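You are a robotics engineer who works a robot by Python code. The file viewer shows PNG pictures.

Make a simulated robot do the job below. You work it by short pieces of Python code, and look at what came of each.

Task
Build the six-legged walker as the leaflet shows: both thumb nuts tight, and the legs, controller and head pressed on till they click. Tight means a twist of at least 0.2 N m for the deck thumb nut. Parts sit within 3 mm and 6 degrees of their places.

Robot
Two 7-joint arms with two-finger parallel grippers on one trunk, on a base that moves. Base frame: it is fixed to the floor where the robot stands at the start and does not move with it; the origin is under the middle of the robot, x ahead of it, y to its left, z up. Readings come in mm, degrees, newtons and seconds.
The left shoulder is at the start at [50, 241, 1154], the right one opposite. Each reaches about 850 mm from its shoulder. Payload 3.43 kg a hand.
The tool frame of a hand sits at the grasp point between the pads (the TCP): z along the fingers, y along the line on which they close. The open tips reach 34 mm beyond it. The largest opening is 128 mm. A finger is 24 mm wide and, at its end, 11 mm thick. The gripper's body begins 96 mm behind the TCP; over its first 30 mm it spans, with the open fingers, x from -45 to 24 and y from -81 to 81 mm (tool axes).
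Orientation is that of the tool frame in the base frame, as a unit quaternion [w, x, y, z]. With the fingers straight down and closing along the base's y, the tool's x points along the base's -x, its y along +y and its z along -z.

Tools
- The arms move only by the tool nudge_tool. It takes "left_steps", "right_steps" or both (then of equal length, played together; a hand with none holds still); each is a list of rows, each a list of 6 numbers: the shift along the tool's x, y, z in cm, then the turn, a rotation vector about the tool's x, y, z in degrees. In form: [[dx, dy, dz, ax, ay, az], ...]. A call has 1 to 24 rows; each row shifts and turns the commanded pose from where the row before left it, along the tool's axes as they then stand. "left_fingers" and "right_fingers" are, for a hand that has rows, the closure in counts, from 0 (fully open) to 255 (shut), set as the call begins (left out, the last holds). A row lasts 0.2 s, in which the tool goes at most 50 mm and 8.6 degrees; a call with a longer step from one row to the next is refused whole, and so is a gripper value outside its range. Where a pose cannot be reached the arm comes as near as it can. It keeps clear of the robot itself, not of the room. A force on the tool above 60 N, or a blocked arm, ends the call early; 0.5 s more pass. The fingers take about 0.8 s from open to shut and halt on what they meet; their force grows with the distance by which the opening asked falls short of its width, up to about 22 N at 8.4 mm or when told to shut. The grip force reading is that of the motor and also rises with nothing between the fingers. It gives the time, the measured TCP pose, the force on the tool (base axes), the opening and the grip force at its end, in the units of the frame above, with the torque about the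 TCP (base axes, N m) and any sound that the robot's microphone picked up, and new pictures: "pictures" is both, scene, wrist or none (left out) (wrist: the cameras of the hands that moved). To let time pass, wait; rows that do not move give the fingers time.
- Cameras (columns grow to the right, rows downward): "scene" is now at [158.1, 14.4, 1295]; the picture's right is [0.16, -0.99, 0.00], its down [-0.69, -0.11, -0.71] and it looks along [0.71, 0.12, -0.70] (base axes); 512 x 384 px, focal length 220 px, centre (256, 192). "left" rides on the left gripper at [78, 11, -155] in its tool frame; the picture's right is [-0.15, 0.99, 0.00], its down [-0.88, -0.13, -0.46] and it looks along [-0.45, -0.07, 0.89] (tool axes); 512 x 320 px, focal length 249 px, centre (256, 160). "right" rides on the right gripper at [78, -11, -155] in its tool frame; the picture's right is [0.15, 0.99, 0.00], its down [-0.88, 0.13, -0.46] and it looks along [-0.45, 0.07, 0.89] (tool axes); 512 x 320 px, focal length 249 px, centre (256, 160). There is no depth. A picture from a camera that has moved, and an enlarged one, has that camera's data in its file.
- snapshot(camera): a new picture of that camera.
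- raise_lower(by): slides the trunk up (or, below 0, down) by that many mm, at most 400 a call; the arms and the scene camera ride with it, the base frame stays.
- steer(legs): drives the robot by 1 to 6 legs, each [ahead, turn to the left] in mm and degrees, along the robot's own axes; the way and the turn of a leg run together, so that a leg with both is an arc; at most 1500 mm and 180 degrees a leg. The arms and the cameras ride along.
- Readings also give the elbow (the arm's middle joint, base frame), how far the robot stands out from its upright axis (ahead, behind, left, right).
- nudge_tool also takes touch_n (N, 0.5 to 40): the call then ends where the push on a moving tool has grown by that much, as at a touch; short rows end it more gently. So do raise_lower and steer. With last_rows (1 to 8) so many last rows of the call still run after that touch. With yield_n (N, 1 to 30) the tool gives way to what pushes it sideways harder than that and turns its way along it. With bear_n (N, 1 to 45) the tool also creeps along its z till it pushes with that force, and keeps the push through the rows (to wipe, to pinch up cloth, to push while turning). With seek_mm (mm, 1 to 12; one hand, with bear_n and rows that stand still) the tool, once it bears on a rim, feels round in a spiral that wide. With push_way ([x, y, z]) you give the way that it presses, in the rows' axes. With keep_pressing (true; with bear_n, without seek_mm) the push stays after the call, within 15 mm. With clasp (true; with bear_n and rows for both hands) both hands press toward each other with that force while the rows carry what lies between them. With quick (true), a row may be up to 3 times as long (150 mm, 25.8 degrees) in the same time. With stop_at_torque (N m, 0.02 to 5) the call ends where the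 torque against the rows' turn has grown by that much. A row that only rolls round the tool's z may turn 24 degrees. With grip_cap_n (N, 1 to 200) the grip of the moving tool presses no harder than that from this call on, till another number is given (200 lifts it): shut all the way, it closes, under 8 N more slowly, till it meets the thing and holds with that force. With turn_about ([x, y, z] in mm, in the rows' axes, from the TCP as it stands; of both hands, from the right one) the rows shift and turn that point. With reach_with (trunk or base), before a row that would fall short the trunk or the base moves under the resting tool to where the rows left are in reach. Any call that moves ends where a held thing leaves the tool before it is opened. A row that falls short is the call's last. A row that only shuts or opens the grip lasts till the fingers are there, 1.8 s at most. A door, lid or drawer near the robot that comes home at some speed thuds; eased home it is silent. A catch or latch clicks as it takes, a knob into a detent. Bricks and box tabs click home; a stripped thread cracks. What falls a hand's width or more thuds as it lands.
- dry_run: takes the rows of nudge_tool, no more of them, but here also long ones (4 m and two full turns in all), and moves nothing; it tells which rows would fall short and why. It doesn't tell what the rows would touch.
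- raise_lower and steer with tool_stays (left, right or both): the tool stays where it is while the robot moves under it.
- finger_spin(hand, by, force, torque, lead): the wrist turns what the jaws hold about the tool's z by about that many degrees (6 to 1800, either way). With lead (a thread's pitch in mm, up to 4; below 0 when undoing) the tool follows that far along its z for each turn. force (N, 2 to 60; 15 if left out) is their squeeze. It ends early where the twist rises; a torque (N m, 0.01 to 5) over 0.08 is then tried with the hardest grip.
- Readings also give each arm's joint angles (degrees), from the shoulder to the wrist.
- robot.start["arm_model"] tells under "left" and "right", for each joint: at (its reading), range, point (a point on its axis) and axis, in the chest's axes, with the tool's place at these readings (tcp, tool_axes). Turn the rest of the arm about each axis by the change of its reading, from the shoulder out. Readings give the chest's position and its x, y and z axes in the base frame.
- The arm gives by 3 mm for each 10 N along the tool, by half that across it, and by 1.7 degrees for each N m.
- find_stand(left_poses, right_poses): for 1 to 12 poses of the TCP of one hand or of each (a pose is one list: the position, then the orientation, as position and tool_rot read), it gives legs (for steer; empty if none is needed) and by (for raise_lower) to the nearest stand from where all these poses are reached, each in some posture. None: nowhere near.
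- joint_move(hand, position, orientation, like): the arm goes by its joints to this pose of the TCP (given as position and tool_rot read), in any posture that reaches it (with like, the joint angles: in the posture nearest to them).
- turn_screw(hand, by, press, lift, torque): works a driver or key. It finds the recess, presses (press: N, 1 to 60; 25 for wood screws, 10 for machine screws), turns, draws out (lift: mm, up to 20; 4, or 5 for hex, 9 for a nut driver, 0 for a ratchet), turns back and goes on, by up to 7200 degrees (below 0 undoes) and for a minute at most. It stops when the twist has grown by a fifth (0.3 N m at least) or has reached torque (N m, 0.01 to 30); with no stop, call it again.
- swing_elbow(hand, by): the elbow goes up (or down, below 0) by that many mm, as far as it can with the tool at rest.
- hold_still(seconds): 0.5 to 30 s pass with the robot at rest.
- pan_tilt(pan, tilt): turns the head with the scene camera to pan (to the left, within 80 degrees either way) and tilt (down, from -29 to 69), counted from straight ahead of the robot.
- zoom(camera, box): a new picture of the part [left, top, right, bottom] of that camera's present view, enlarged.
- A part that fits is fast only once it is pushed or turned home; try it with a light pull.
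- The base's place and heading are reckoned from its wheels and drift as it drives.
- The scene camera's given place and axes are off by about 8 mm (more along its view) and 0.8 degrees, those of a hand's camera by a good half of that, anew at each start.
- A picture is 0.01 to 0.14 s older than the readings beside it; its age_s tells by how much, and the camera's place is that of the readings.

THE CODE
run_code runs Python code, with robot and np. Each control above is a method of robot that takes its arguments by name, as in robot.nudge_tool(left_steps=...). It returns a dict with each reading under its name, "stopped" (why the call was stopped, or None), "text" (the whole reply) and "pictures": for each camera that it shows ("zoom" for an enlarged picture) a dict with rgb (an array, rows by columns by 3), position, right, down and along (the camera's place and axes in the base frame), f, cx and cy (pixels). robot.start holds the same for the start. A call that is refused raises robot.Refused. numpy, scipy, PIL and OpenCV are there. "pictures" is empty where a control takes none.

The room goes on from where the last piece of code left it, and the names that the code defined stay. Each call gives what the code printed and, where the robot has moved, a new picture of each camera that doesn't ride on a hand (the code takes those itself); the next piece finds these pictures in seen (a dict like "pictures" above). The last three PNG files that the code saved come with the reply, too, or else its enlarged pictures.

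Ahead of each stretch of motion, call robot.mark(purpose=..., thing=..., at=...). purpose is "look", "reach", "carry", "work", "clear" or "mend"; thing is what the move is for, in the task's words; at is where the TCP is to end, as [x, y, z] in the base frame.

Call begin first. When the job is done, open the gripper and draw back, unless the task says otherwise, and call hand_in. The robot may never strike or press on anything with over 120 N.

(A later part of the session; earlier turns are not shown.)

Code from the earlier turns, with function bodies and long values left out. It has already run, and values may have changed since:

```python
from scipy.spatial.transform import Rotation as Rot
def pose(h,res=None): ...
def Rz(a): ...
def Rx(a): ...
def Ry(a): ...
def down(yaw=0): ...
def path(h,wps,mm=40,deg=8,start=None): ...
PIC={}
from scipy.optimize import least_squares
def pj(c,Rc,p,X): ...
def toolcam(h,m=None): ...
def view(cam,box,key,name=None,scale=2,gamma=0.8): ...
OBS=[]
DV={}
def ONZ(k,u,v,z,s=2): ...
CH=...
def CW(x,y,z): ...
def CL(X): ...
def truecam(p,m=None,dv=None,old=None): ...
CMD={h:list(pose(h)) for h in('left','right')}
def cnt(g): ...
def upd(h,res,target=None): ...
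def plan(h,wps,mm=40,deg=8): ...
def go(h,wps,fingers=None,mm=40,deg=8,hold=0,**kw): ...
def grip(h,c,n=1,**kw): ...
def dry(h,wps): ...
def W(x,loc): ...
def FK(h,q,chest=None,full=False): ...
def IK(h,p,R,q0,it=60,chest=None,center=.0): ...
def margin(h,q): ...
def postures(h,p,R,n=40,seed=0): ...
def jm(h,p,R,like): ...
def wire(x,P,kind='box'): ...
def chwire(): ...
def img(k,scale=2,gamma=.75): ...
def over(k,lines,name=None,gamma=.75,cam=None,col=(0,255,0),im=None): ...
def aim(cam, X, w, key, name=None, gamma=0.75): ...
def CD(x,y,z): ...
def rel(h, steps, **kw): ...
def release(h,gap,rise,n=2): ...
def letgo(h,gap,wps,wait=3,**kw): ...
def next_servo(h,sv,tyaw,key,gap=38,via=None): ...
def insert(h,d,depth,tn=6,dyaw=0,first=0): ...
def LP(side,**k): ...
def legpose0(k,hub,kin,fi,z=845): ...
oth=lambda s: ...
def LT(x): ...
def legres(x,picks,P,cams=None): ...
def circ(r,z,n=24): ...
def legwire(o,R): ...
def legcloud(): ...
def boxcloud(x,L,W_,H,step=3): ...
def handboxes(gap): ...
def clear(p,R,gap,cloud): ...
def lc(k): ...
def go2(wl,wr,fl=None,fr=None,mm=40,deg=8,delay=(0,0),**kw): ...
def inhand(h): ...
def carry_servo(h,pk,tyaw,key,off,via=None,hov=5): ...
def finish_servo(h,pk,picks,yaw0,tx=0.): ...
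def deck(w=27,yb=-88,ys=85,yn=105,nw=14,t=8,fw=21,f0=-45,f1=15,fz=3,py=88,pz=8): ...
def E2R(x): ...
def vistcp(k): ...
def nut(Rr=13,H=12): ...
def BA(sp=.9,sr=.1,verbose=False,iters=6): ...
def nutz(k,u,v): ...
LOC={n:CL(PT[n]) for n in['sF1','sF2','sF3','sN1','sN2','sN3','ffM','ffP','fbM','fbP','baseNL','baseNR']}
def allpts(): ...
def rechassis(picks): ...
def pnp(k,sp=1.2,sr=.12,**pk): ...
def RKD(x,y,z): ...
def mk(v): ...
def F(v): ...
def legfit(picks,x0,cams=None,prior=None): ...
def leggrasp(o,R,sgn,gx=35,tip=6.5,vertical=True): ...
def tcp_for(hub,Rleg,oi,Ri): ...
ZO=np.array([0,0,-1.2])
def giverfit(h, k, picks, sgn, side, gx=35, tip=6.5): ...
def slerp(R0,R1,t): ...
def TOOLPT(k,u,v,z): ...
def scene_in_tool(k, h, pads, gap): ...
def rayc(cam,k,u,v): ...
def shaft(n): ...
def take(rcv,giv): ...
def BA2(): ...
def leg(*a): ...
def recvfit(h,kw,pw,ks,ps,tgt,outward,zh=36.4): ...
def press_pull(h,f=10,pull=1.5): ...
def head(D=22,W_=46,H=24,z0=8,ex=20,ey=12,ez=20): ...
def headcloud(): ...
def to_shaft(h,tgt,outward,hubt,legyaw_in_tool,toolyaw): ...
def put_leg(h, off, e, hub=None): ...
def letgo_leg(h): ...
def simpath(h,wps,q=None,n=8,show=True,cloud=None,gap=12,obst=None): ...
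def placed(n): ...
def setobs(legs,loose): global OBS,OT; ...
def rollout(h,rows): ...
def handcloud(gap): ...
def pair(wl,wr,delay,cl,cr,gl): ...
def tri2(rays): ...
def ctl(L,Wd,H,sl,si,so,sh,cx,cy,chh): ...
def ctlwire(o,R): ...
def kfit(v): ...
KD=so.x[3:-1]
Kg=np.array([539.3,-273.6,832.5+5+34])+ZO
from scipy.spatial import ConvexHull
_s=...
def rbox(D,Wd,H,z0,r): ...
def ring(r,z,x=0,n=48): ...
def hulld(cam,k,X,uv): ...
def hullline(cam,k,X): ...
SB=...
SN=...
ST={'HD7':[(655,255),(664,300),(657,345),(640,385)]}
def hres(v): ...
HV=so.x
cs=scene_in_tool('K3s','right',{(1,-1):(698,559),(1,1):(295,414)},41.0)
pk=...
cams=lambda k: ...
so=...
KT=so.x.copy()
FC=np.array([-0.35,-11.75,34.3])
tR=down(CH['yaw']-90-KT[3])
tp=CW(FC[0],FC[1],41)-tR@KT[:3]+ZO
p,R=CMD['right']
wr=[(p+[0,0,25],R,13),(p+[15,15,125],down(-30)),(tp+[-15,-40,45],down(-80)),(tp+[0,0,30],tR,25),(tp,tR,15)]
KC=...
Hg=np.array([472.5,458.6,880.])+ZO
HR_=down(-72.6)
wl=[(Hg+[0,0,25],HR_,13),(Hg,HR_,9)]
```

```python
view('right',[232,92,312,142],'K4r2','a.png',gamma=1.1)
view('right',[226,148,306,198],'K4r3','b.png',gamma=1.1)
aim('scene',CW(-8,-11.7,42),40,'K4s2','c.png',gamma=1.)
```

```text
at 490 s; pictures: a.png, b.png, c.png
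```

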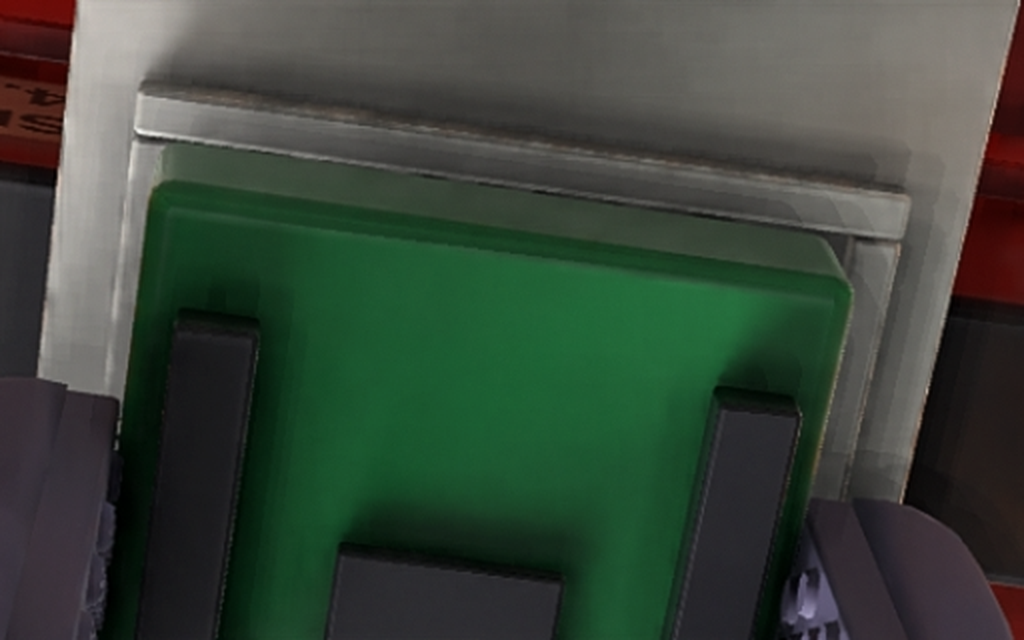

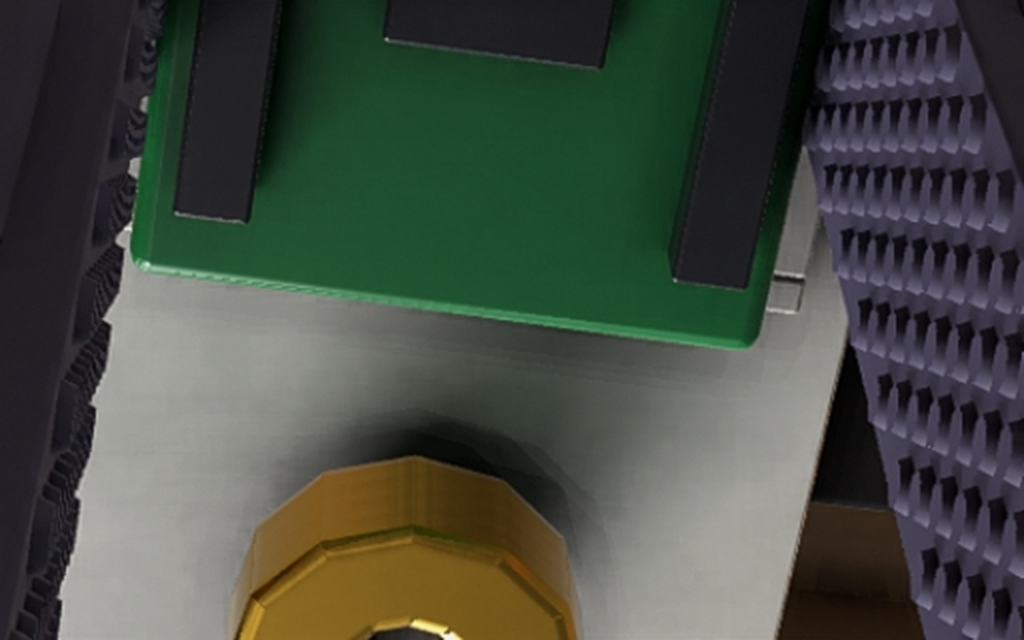

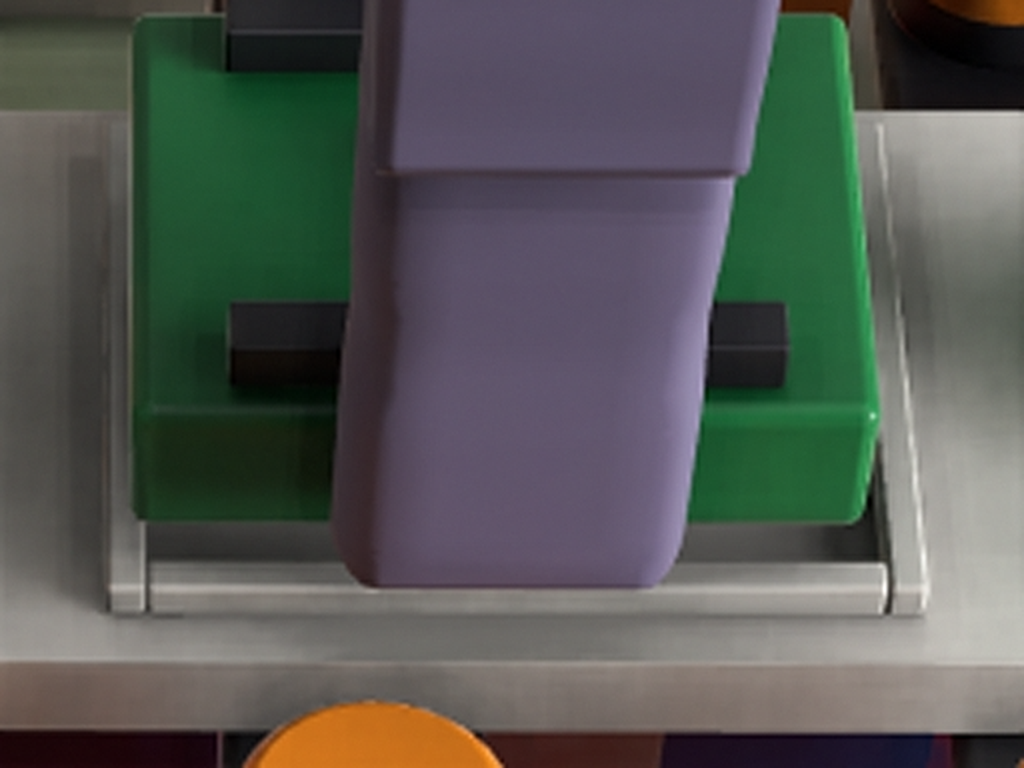

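```python
FP=dict(ffM=(-24.95,18.8,37),ffP=(24.25,18.8,37),fbM=(-24.95,-42.25,37),fbP=(24.25,-42.25,37),sfM=(-24.95,15.8,37),sfP=(24.25,15.8,37),sbM=(-24.95,-39.25,37),sbP=(24.25,-39.25,37),ifP=(21.3,15.8,37),ifM=(-22,15.8,37),ibM=(-22,-39.25,37))
for n in('hN2','hF2','hN3','hF3','n1','n2'):FP[n]=LOC[n]
fk={'K4r2':dict(sfM=(135,136),sfP=(901,241),ffM=(139,97),ffP=(909,202),ifP=(858,236)),'K4r3':dict(sbP=(803,277),fbP=(799,313)),'K4r':dict(hN2=(235,167),hF2=(925,265),n2=(522,625)),
'K4s2':dict(ffM=(108,585),sfM=(149,585),ifM=(149,564),ibM=(884,564),sbM=(889,586),fbM=(928,586),fbP=(881,124)),'K4s':dict(n1=(42,333),hN2=(428,697),hN3=(913,698),hF3=(836,81))}
ck={'K4r2':dict(cNR=(339,556),cNL=(562,583),oNR=(175,326),iNR=(259,334),iNL=(714,402),oNL=(801,411)),'K4r3':dict(cFR=(385,40),cFL=(602,69),oFR=(174,215),iFR=(248,222),iFL=(672,281),oFL=(748,289)),
'K4s2':dict(iNR=(230,303),oNR=(231,348),iFR=(785,304),oFR=(790,349),obNR=(232,384),obFR=(784,387),iNL=(227,33),ibNL=(227,71),bNR=(136,521),bFR=(862,523),tNL=(133,16),tFL=(846,16))}
def kres(v):
    P=ctl(*KD);R=Rz(CH['yaw']-90+v[3])@Rx(v[4])@Ry(v[5]);o=CW(*v[:3]);out=[]
    for k in fk:
        cam=truecam(PIC[k],dv=v[6:12] if k.startswith('K4r') else v[12:18]);w=2 if k in('K4r','K4s') else 2.5
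        out.append((pj(cam[0],cam[1],PIC[k],np.array([CW(*FP[n]) for n in fk[k]]))*2-np.array(list(fk[k].values()))).ravel()/w)
        if k in ck:out.append((pj(cam[0],cam[1],PIC[k],np.array([P[n] for n in ck[k]],float)@R.T+o)*2-np.array(list(ck[k].values()))).ravel()/w)
    c,Rc=truecam(PIC['K4r'],dv=v[6:12]);ct,Rt=toolcam('right');RR=Rc@Rt.T;it=(o-(c-RR@ct))@RR
    return np.r_[np.concatenate(out),v[4:6]/.5,v[6:9]/1.2,v[9:12]/.12,v[12:15]/1.2,v[15:18]/.12,(it-[0.1,0,39.7])/[.7,.5,.7]]
so=least_squares(kres,np.r_[-.35,-11.75,43,0,0,0,np.zeros(12)],loss='soft_l1',f_scale=2);print(np.round(so.x,2).tolist());print(np.round(so.fun,0).astype(int).tolist())
print('sd',np.round(np.sqrt(np.diag(np.linalg.inv(so.jac.T@so.jac)))[:6],2).tolist())
DV[PIC['K4r']['view']]=so.x[6:12];DV[PIC['K4s']['view']]=so.x[12:18];KV=so.x
R=Rz(CH['yaw']-90+KV[3]);o=CW(*KV[:3])
fr=[np.array([CW(*FP[n]) for n in('ffM','ffP','fbP','fbM','ffM')]),np.array([CW(x,y,37) for x,y in((-22,15.8),(21.3,15.8),(21.3,-39.25),(-22,-39.25),(-22,15.8))])]
over('K4r2',ctlwire(o,R)+fr,'a.png',gamma=1);over('K4s2',ctlwire(o,R)+fr,'b.png',gamma=1)
print('offset',KV[:2]-FC[:2],'height over deck',KV[2]-34.3)
```

```text
[-2.33, -9.91, 41.92, -0.22, -0.19, -0.67, -1.18, 0.1, 0.04, 0.07, -0.07, -0.03, -1.13, 0.69, 0.45, -0.1, 0.02, -0.02]
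[-1, -1, 0, 1, 0, -4, 1, -2, -1, 1, 0, 0, 0, 1, 1, 1, -2, 2, 2, 1, -3, 2, 2, 1, 0, 1, 0, -1, -1, -1, 1, -1, 0, 0, 1, -2, -3, -1, 0, 0, 7, 1, 1, 3, -1, 3, -1, 3, -1, -1, 1, 1, 0, 4, 1, 4, 1, -1, 1, 0, 1, 0, -1, -1, -1, -1, 0, 1, -1, -1, 1, 1, 0, 1, 0, 1, -2, 0, 2, -2, -2, -3, 0, 0, -1, -3, 1, -3, 2, -1, 0, -1, -1, 0, 0, 1, -1, 0, -1, 1, 0, -1, 0, 0, -1, 0, 1]
sd [0.12, 0.1, 0.17, 0.15, 0.27, 0.23]
offset [-2.   1.8] height over deck 7.6193807838226135
at 490 s; pictures: a.png, b.png
```

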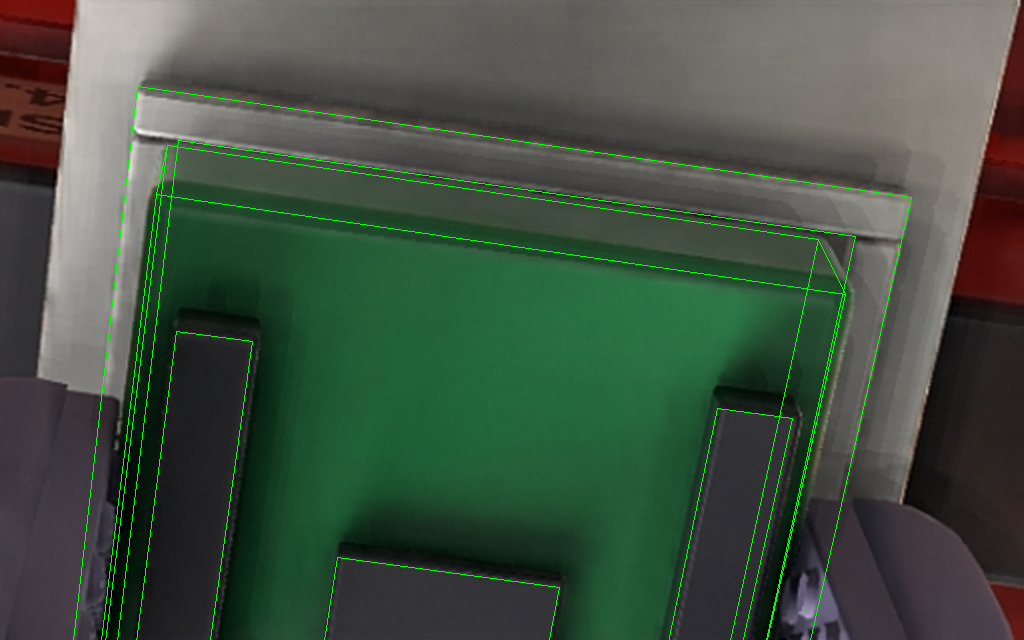

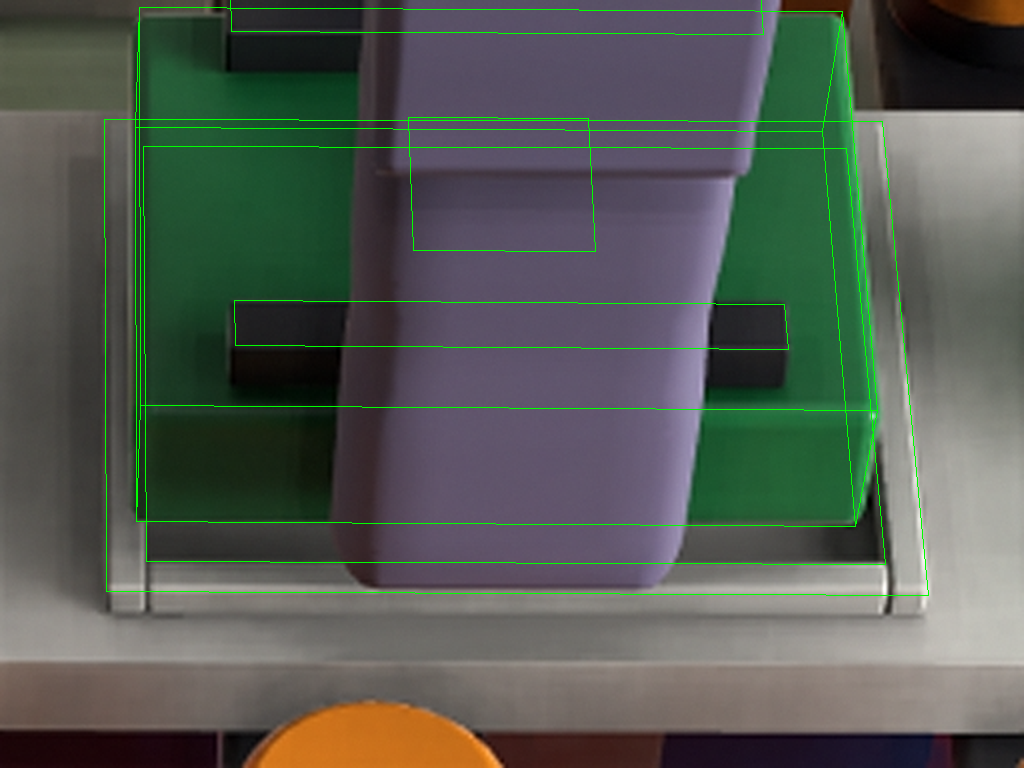

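```python
d=CD(2.0,-1.8,0)
robot.mark(purpose='work',thing='controller',at=(CMD['right'][0]+d-[0,0,7.6]).tolist())
res=insert('right',d,12,tn=5,dyaw=.2,first=1)
aim('scene',CW(-8,-11.7,42),48,'K5s','a.png',gamma=1.)
view('right',[166,90,346,202.5],'K5r','b.png',gamma=1.)
```

```text
right t 491.7 p [674.6  -5.6 965.9] yaw -85.5 z [-0.003, -0.0, -1.0] F [-0.2, -0.4, -1.5] T [0.09, 0.02, -0.02] gap 41.0 gf 21.4 STOP stopped in row 4 (right hand): the force on the tool changed by as much as was asked; the commanded pose now lies on the row's line, as far along as the tool got
   q [94.5, 11.0, -86.5, 81.5, -86.1, 95.0, -23.5] cz 1150.4 ["right joints allow a turn about the tool's z of: [190.0, -140.0]", 'heard: snap', "stopped in row 4 (right hand): the force on the tool changed by as much as was asked; the commanded pose now lies on the row's line, as far along as the tool got"]
moved [ 0.9 -2.  -8.4] local [  0.3 -12.6  73. ]
at 492 s; pictures: scene, a.png, b.png
```

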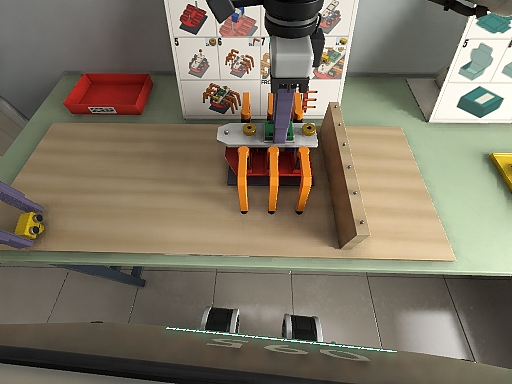

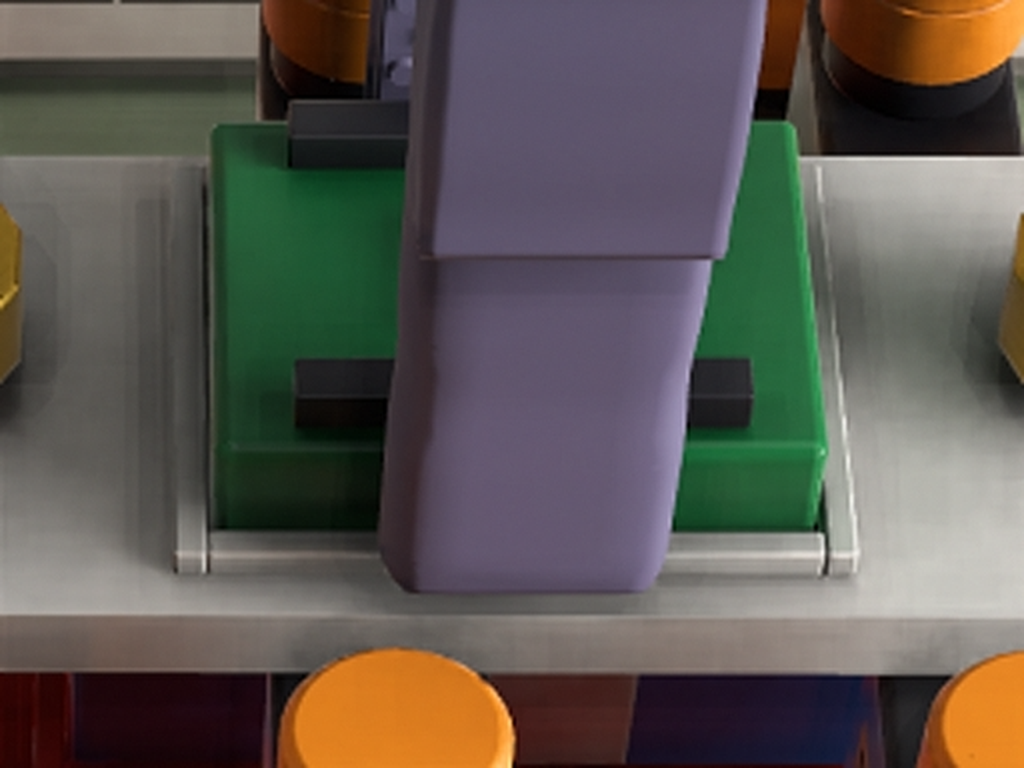

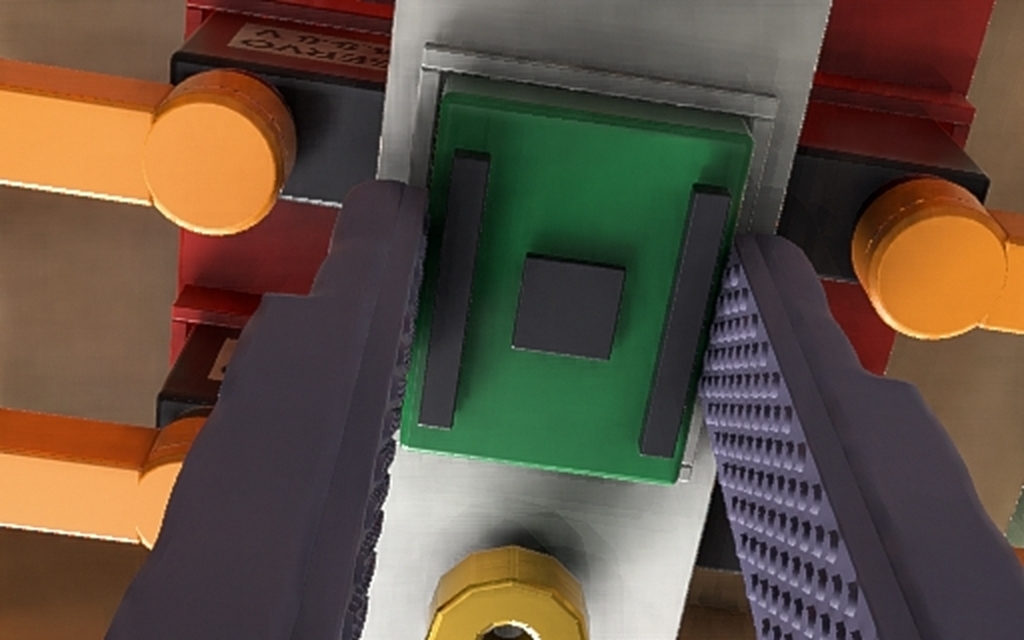

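```python
robot.mark(purpose='clear',thing='controller',at=(CMD['right'][0]+[0,0,30]).tolist())
res=grip('right',cnt(48));upd('right',res)
robot.mark(purpose='reach',thing='head',at=CMD['left'][0].tolist())
res=grip('left',255)
view('left',[216,110,296,160],'HD9l','a.png',gamma=.6)
aim('scene',[471.4,459,850],56,'HD9s','b.png')
view('left',[176,90,336,190],'HD9l2','c.png',gamma=.6)
```

```text
right t 492.4 p [674.7  -5.6 965.9] yaw -85.5 z [-0.003, -0.0, -1.0] F [-0.4, -1.2, -0.3] T [-0.03, 0.01, -0.03] gap 48.0 gf 0.2  
   q [94.5, 11.0, -86.5, 81.5, -86.1, 95.0, -23.5] cz 1150.4 ["right joints allow a turn about the tool's z of: [190.0, -140.0]"]
left t 493.5 p [471.8 459.3 879.7] yaw -72.5 z [0.0, 0.0, -1.0] F [0.1, 0.8, -0.3] T [0.0, 0.02, 0.01] gap 47.2 gf 21.7  
   q [101.8, 106.4, -106.9, 125.9, 84.1, -87.4, -52.5] cz 1150.4 ["left joints allow a turn about the tool's z of: [120.0, -220.0]"]
at 494 s; pictures: scene, a.png, b.png, c.png
```

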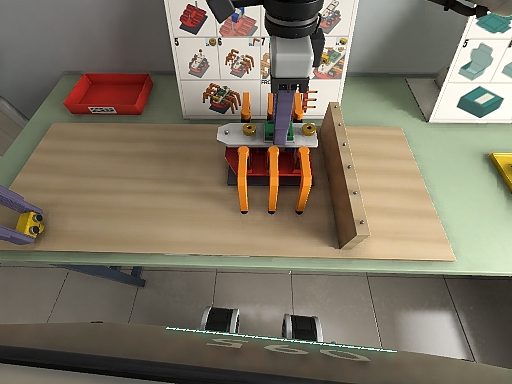

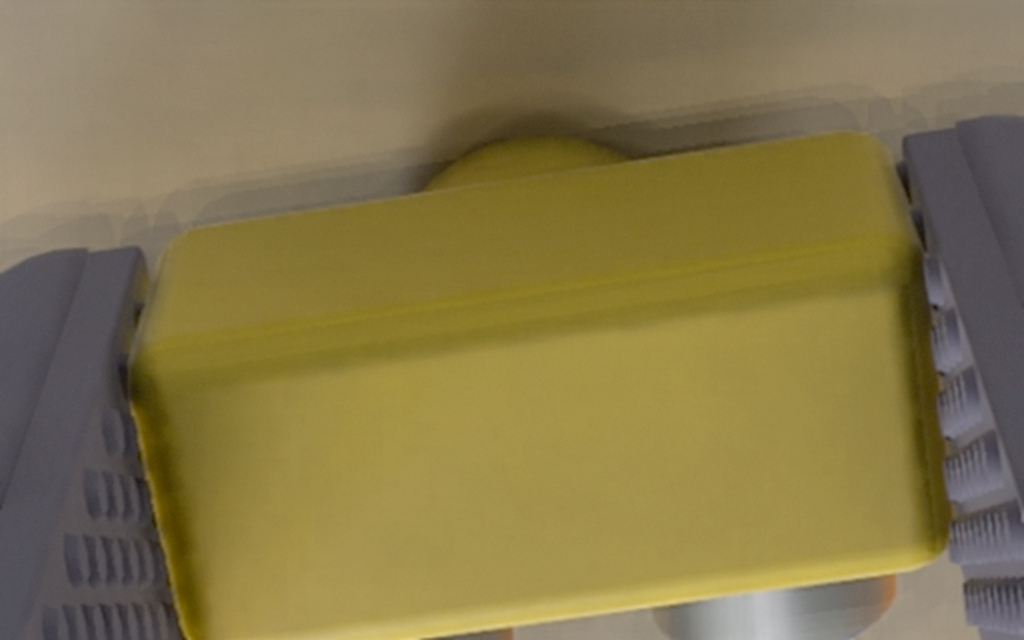

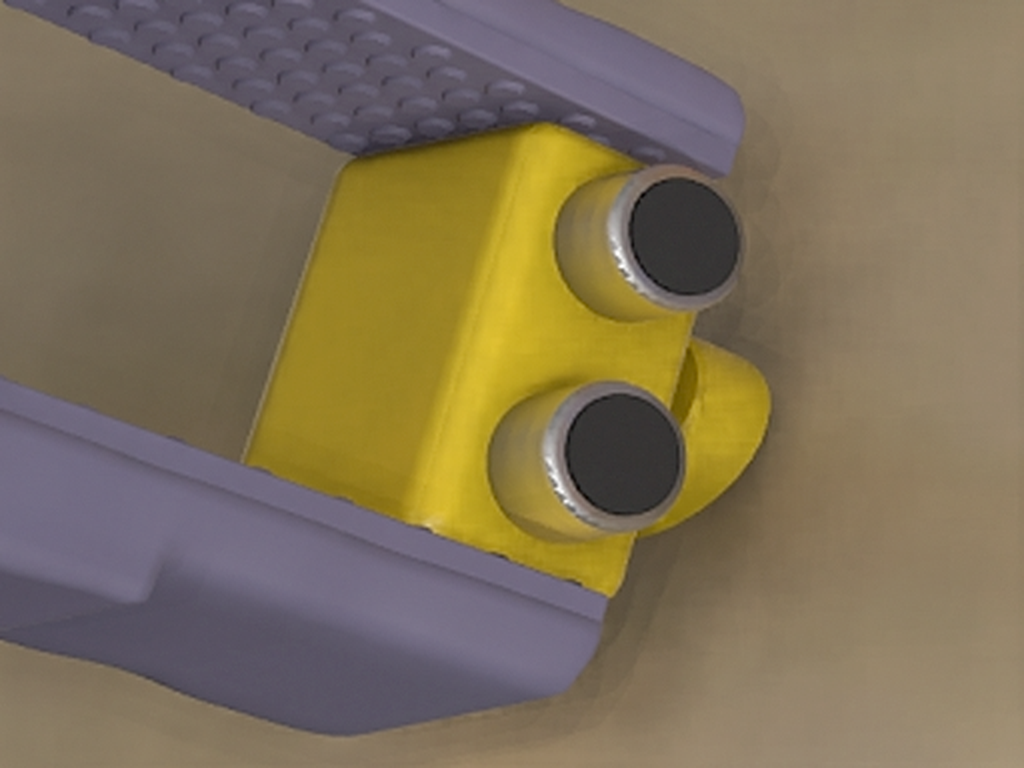

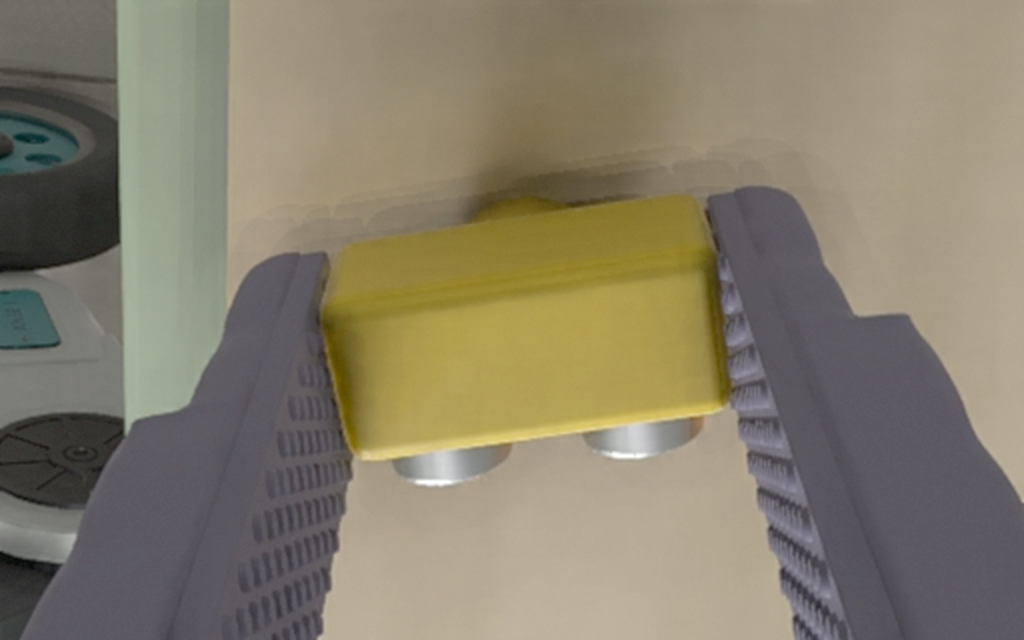

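```python
D,Wd,H,z0,r,xn,rn=HV[:7]
HB_=rbox(D,Wd,H,z0,r);HN_=np.vstack([ring(rn,0,xn),ring(rn,z0,xn)])
sb=[(200,227),(400,195),(640,157),(830,132),(880,150),(910,220),(935,380),(947,530),(900,573),(700,600),(450,636),(180,610),(150,490),(130,380),(155,285)]
sn=[(430,185),(470,152),(530,138),(590,143),(622,155)]
cam=toolcam('left')
def F(v):
    R=Ry(180)@Rz(v[3]);return np.r_[hulld(cam,'HD9l',HB_@R.T+v[:3],sb),hulld(cam,'HD9l',HN_@R.T+v[:3],sn),(v[2]-47.3)/.7*2]
so=least_squares(F,[0,0,47,0],loss='soft_l1',f_scale=3);HT=so.x;print(np.round(HT,2).tolist(),so.fun.round().tolist())
Rh=Ry(180)@Rz(HT[3]);neck=HT[:3]+Rh@[0.5,0,0]
tR=down(CH['yaw']+90-HT[3]);tp=CW(-0.2,90.3,47.2)-tR@neck+ZO;print(tp,tR@Rh[:,0])
pl,Rl_=CMD['left'];pr,Rr=CMD['right']
wl=[(pl+[0,0,25],Rl_,13),(pl+[20,-30,100],down(-55)),(np.array([590,260,1015.]),down(20)),(tp+[-5,12,35],down(88)),(tp+[0,0,20],tR,20),(tp,tR,10)]
rows=plan('left',wl);print(len(rows));dry('left',wl+[(tp-[0,0,15],tR)])
print(robot.dry_run(left_steps=path('left',wl,50,12,start=CMD['left']))['text'])
HC_=np.vstack([HB_[::7],HN_[::4],[[17,y,19] for y in(-12,12)]])@Rh.T+HT[:3]
DECK=np.array([CW(x,y,34.3) for x in np.arange(-25,26,5) for y in np.arange(-82,111,6)]+[CW(x,y,49.5) for x in np.arange(-20,21,5) for y in np.arange(-80,58,6)]);setobs(['N3','N2','N1','F3','F2','F1'],'')
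simpath('left',wl,cloud=HC_,obst=OBS,gap=47)
wr=[(pr+[0,0,35],Rr,18),(np.array([600,-230,1040.]),Rr)];dry('right',wr)
pair(wl,wr,(0,0),HC_,None,47)
print(clear(tp-[0,0,13],tR,56,OBS))
```

```text
[0.84, -0.2, 47.02, -0.0] [0.0, 3.0, 6.0, 3.0, -2.0, -0.0, -1.0, -2.0, 3.0, 3.0, 5.0, -1.0, 2.0, -1.0, -4.0, -3.0, 1.0, -0.0, 1.0, 2.0, -1.0]
[666.4  97.3 985.9] [-0.1  1.   0. ]
27
left hand would fall short: row 5, 6, 7, 8, 9 (row 5: the arm would meet the other arm; short by 9.0 mm and 4.0 degrees; the last pose is in reach with the trunk moved by -150.0 mm; with reach_with the robot looks for a place from which the rows are in reach)
left hand would fall short: row 17, 18, 19, 20 (row 17: the arm would meet the other arm; short by 9.0 mm and 4.0 degrees; the last pose is in reach with the trunk moved by -100.0 mm; with reach_with the robot looks for a place from which the rows are in reach)
left [47.0, 110.0, -59.0, 126.0, 95.0, -74.0, -53.0] err 0.0 elbow [194.0, 539.0, 1222.0] margin 18 hand clr 337.5 load clr 366.0
left [28.0, 113.0, -28.0, 126.0, 108.0, -80.0, -31.0] err 0.0 elbow [213.0, 530.0, 1262.0] margin 18 hand clr 331.5 load clr 330.2
left [-36.0, 130.0, 42.0, 117.0, 118.0, -76.0, 69.0] err 0.0 elbow [385.0, 470.0, 1316.0] margin 17 hand clr 130.1 load clr 140.1
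left [-57.0, 147.0, 65.0, 95.0, 119.0, -79.0, 148.0] err 75.0 elbow [483.0, 395.0, 1292.0] margin 0 hand clr 57.3 load clr 46.0
left [-60.0, 147.0, 65.0, 94.0, 117.0, -78.0, 156.0] err 96.4 elbow [488.0, 395.0, 1283.0] margin 0 hand clr 39.4 load clr 31.7
left [-61.0, 147.0, 64.0, 95.0, 115.0, -76.0, 156.0] err 97.0 elbow [492.0, 395.0, 1275.0] margin 0 hand clr 23.8 load clr 11.7
every row is in reach
27 rows; hand-hand [347, 347, 366, 376, 385, 388, 397, 411, 392, 376, 360, 347, 334, 311, 290, 270, 252, 238, 215, 193, 172, 156, 144, 128, 113, 113, 113]
12.0
at 494 s; pictures: scene
```

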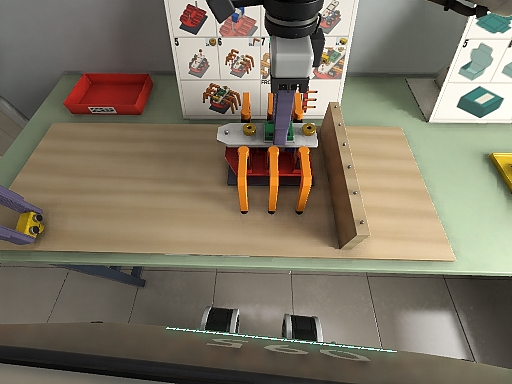

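```python
a=path('left',wl+[(tp-[0,0,15],tR)],50,12,start=CMD['left']);b=path('right',wr,50,12,start=CMD['right']);print(len(a),len(b))
b+=[[0]*6]*(len(a)-len(b))
print(robot.dry_run(left_steps=a,right_steps=b)['text'])
q0=[99,24,-92,90,99,-92,160]
print(IK('left',tp,tR,q0,60));print(IK('left',tp,tR,q0,200,center=.3))
```

```text
21 7
every row is in reach
(array([100.3,  27.2, -91.4,  94.1,  99.4, -92.7, 161.2]), np.float64(5.181724859355387e-07), array([ 531.2,  365.2, 1204.6]))
(array([ 110.3,   26. , -104.6,   94.1,  107.9,  -83.6,  159. ]), np.float64(0.012590937556873766), array([ 522. ,  359.6, 1249. ]))
at 494 s; pictures: scene
```

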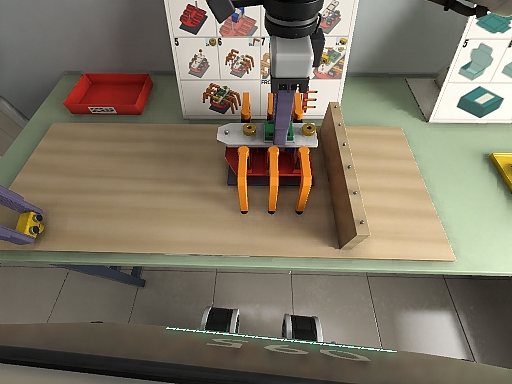

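```python
robot.mark(purpose='carry',thing='head',at=tp.tolist())
w1=wl[:3]+[(tp+[-3,8,35],down(90))]
res=go2(w1,wr)
if not res['stopped'] and np.linalg.norm(pose('left')[0]-w1[-1][0])<4:
    res=go('left',[(tp+[0,0,18],tR,20),(tp,tR,10)])
view('left',[166,40,346,152.5],'P1l','a.png',gamma=.7)
aim('scene',CW(0,82,50),60,'P1s','b.png')
aim('scene',CW(0,10,40),120,'P1s2','c.png')
```

```text
err [ 0.9  0.7 -0.4] [0.0, 0.16, -0.16]
left t 498.8 p [ 664.3  106.  1020.5] yaw 89.8 z [-0.003, 0.0, -1.0] F [0.0, 0.2, -0.3] T [-0.01, 0.0, 0.02] gap 47.2 gf 21.7  
   q [110.8, 27.6, -98.5, 93.3, 108.5, -90.5, 154.1] cz 1150.6 ["left joints allow a turn about the tool's z of: [330.0, -20.0]", "right joints allow a turn about the tool's z of: [210.0, -140.0]"]
   err [-0.2  2.2  1.6] [0.0, 0.0, 0.0]
right t 498.8 p [ 599.8 -227.8 1041.6] yaw -85.5 z [-0.003, -0.0, -1.0] F [0.2, 0.2, -0.7] T [0.01, -0.01, 0.0] gap 48.0 gf 0.1  
   q [102.8, 52.7, -81.3, 112.8, -75.0, 104.3, -31.7] cz 1150.6 ["left joints allow a turn about the tool's z of: [330.0, -20.0]", "right joints allow a turn about the tool's z of: [210.0, -140.0]"]
   err [1.5 0.3 0.4] [-0.01, 0.16, -0.14]
left t 499.7 p [667.9  97.6 986.3] yaw 94.1 z [-0.003, -0.0, -1.0] F [-0.3, 0.4, -0.1] T [0.0, 0.01, -0.01] gap 47.2 gf 22.7  
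   q [108.5, 26.4, -101.4, 93.8, 106.4, -86.1, 159.2] cz 1149.8 ["left joints allow a turn about the tool's z of: [330.0, -10.0]"]
at 500 s; pictures: scene, a.png, b.png, c.png
```

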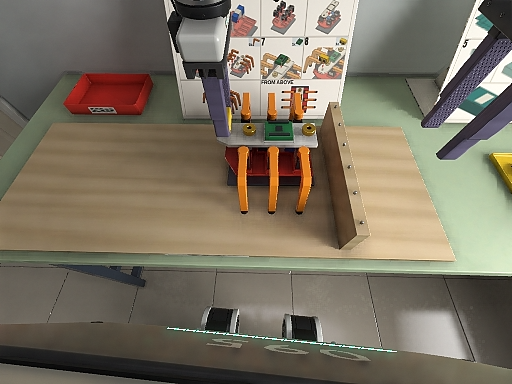

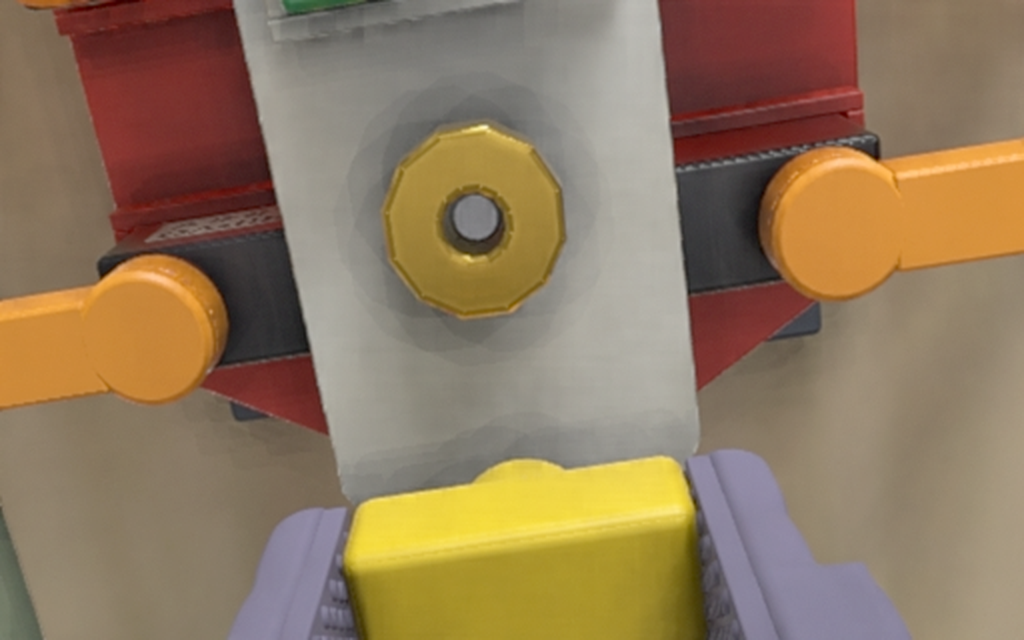

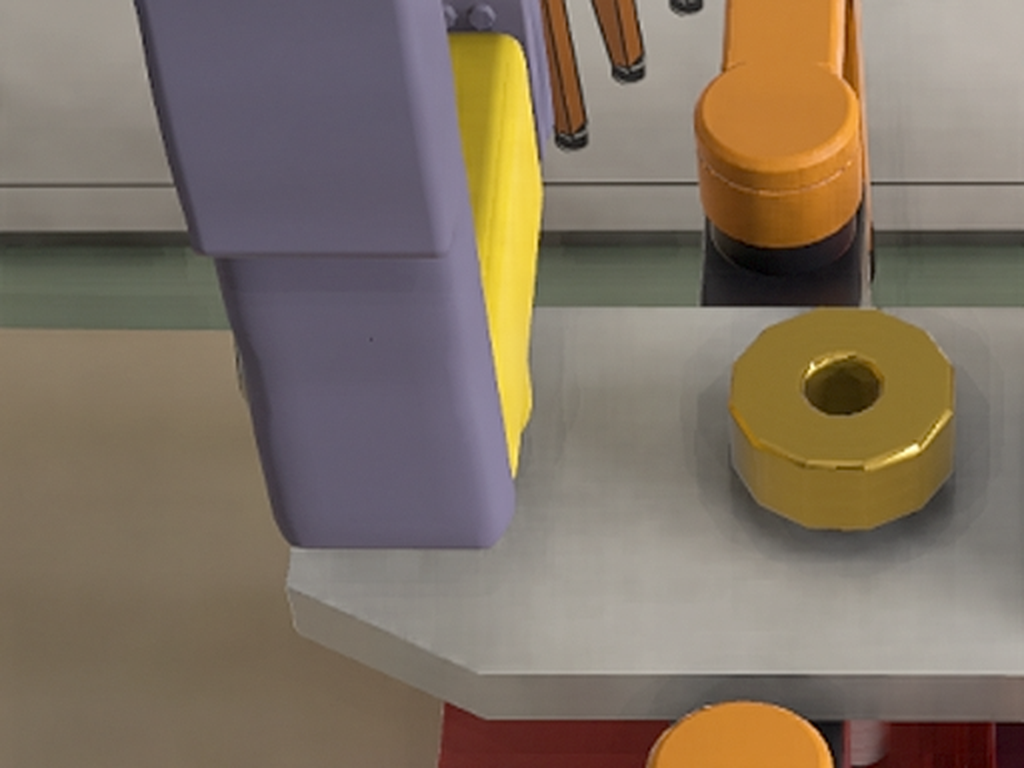

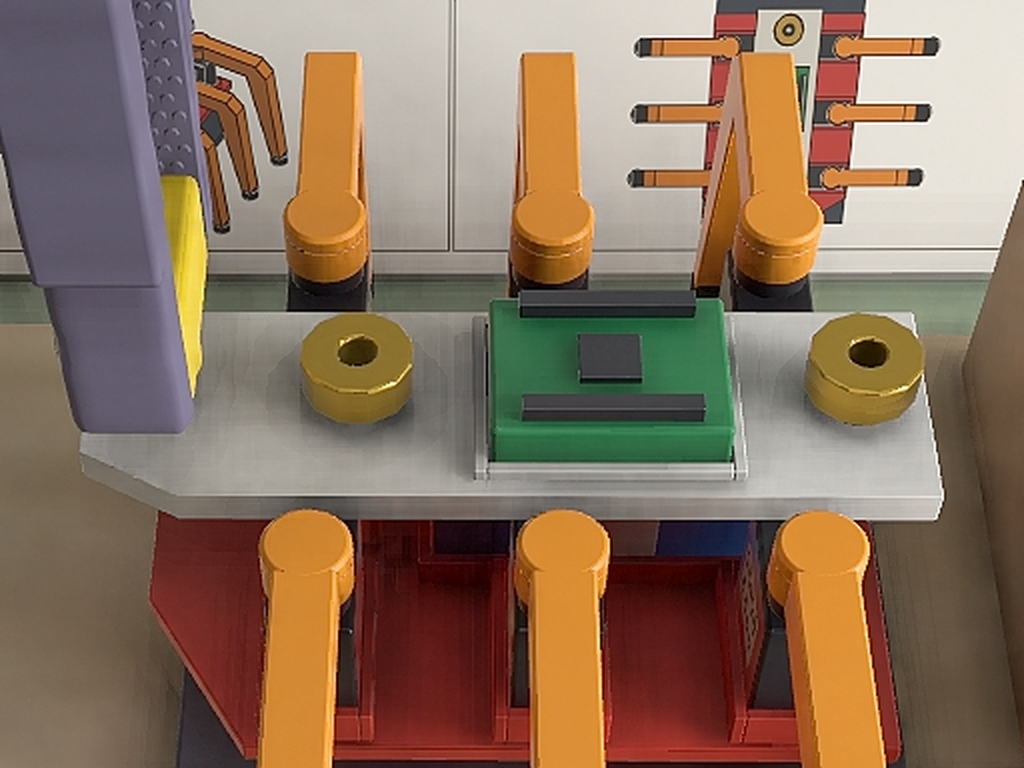

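```python
view('left',[216,110,296,160],'P1l2','a.png',gamma=1.)
LOC['hF1']=np.array(LOC['sF1'])+[0,0,5.1]
aim('scene',CW(0,80,55),32,'P1s3','b.png',gamma=.9)
view('left',[200,30,300,92.5],'P1l3','c.png',gamma=1.)
```

```text
at 500 s; pictures: a.png, b.png, c.png
```

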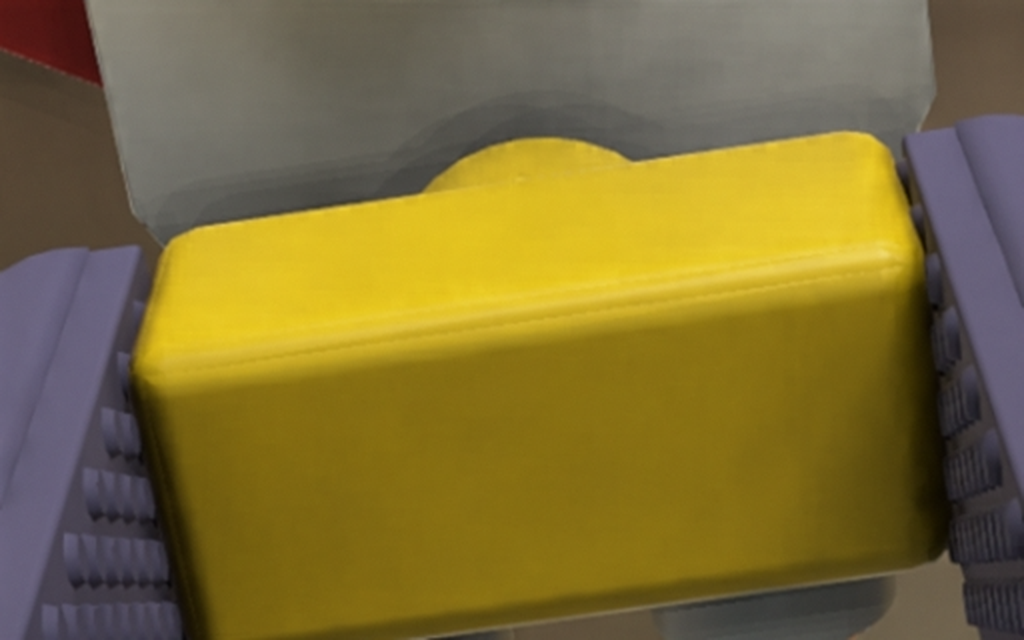

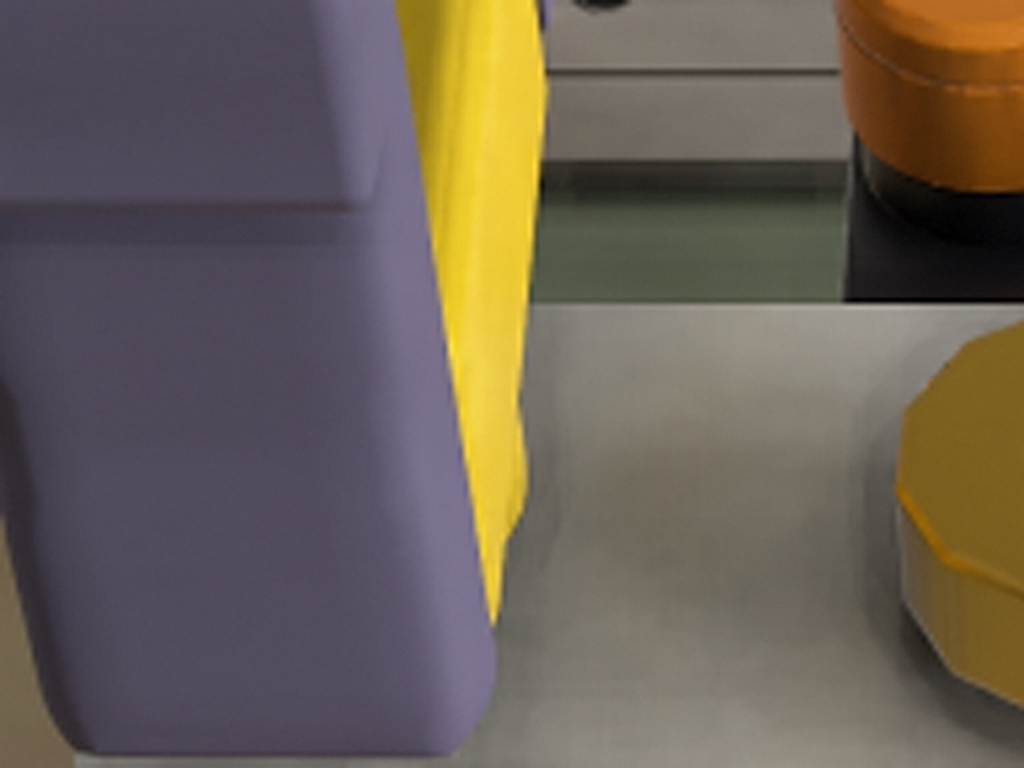

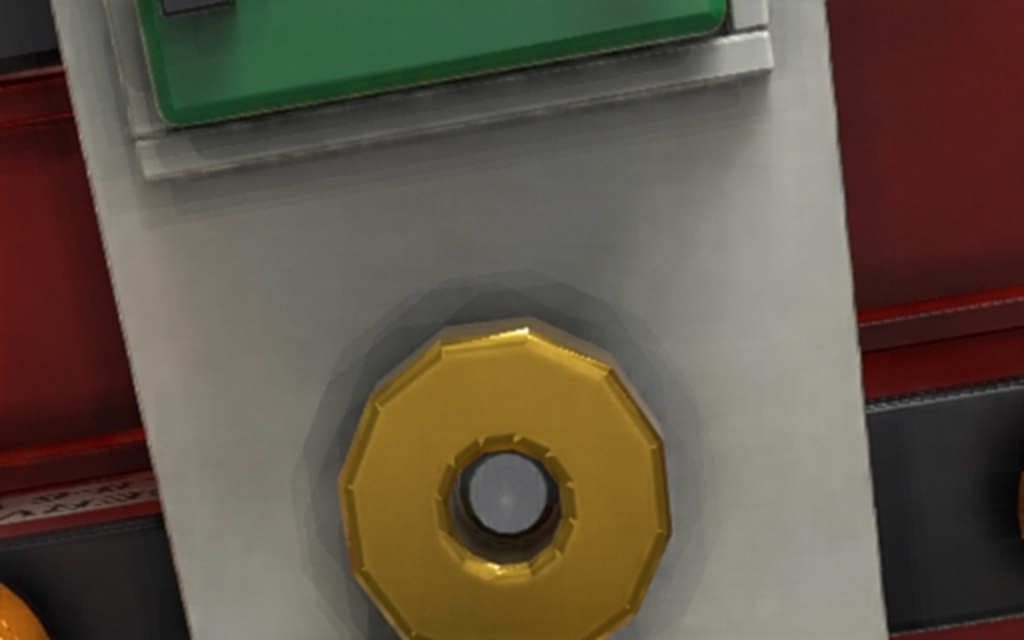

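```python
for n in('hN1','hF1','st1'):FP[n]=LOC[n]
fk={'P1l3':dict(n1=(507,507),st1=(507,494),ffP=(143,179),ffM=(773,70),sfP=(135,141),sfM=(768,30)),'P1l':dict(hN1=(833,229),hF1=(147,336)),
'P1s2':dict(n1=(358,351),n2=(869,353),hN1=(306,544),hN2=(563,544),hN3=(822,545),hF1=(324,215),hF2=(553,215),hF3=(784,216),ffM=(474,472),fbM=(748,473)),'P1s':dict(n1=(843,384),hF1=(776,113))}
sbk={'P1l2':[(200,227),(400,197),(640,161),(830,131),(885,147),(912,220),(947,530),(900,573),(700,600),(450,636),(180,610),(150,490),(133,380),(155,280)],'P1s':[(460,33),(505,33),(522,52),(533,120),(543,195),(537,280)],'P1s3':[(540,30),(548,90),(539,200),(529,300),(520,390),(503,560),(496,615)]}
snk={'P1l2':[(430,184),(470,153),(540,138),(590,144),(625,157)],'P1s3':[(522,420),(528,475),(520,515)]}
def pres(v):
    R=Rz(CH['yaw']+90+v[3])@Rx(v[4])@Ry(v[5]);o=CW(*v[:3]);out=[]
    cam=lambda k:truecam(PIC[k],dv=v[6:12] if k.startswith('P1l') else v[12:18])
    for k in fk:c=cam(k);out.append((pj(c[0],c[1],PIC[k],np.array([CW(*FP[n]) for n in fk[k]]))*2-np.array(list(fk[k].values()))).ravel()/2)
    for k in sbk:out.append(hulld(cam(k),k,HB_@R.T+o,sbk[k])/3)
    for k in snk:out.append(hulld(cam(k),k,HN_@R.T+o,snk[k])/3)
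    c,Rc=cam('P1l');ct,Rt=toolcam('left');RR=Rc@Rt.T;it=(o-(c-RR@ct))@RR
    return np.r_[np.concatenate(out),v[4:6]/.5,v[6:9]/1.2,v[9:12]/.12,v[12:15]/1.2,v[15:18]/.12,(it[2]-47.2)/1.]
so=least_squares(pres,np.r_[0,90,47,0,0,0,np.zeros(12)],loss='soft_l1',f_scale=2);print(np.round(so.x,2).tolist());print(np.round(so.fun,0).astype(int).tolist())
print('sd',np.round(np.sqrt(np.diag(np.linalg.inv(so.jac.T@so.jac)))[:6],2).tolist())
PV=so.x;DV[PIC['P1l']['view']]=PV[6:12];DV[PIC['P1s']['view']]=PV[12:18]
a,b=CL(ONZ('P1l2',133,212,CH['cz']+34.3)),CL(ONZ('P1l2',935,100,CH['cz']+34.3));print('deck corners',a,b,(a+b)/2)
R=Rz(CH['yaw']+90+PV[3])@Rx(PV[4])@Ry(PV[5]);o=CW(*PV[:3])
for k,f in(('P1l2','a.png'),('P1s3','b.png')):
    c=truecam(PIC[k]);over(k,[hullline(c,k,HB_@R.T+o),hullline(c,k,HN_@R.T+o),circ(4,0)+CW(*LOC['hp'])],f,gamma=1)
# the peg, seen earlier
for k,uv in(('F1ls',(131,488)),('F2ls',(86,488))):print(k,CL(ONZ(k,*uv,CH['cz']+34.3)))
print(CL(ONZ('F2lw',258,565,CH['cz']+41.5)))
```

```text
[-0.46, 90.16, 47.47, 0.17, 0.29, 0.12, 1.03, -0.03, 1.29, 0.02, -0.04, -0.05, -0.82, 0.22, 0.62, 0.03, 0.03, -0.04]
[-2, 0, 0, -1, 0, 1, 1, 1, -1, -1, 1, 0, 3, 2, -1, 2, 0, 0, 0, 0, 0, 0, 0, 0, 1, -1, 0, 0, 0, 0, -1, 0, 0, 1, 0, 1, 0, 1, 1, -1, 1, 1, 1, 1, 1, 0, -1, 1, 1, 1, 0, 1, -1, 0, 0, 0, -1, 0, 0, 1, 0, 0, 1, 1, 0, 0, 1, -1, 0, -1, 0, 0, -1, -1, 0, 1, 0, 1, 0, 1, 0, 0, 0, -1, 0, 1, 0, 0, 0, 0]
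sd [0.2, 0.12, 0.32, 0.23, 0.37, 0.3]
deck corners [28.6 85.6 34.3] [-29.5  86.2  34.3] [-0.4 85.9 34.3]
F1ls [-0.4 91.2 34.3]
F2ls [-0.5 91.1 34.3]
[ 0.6 89.4 41.5]
at 500 s; pictures: a.png, b.png
```

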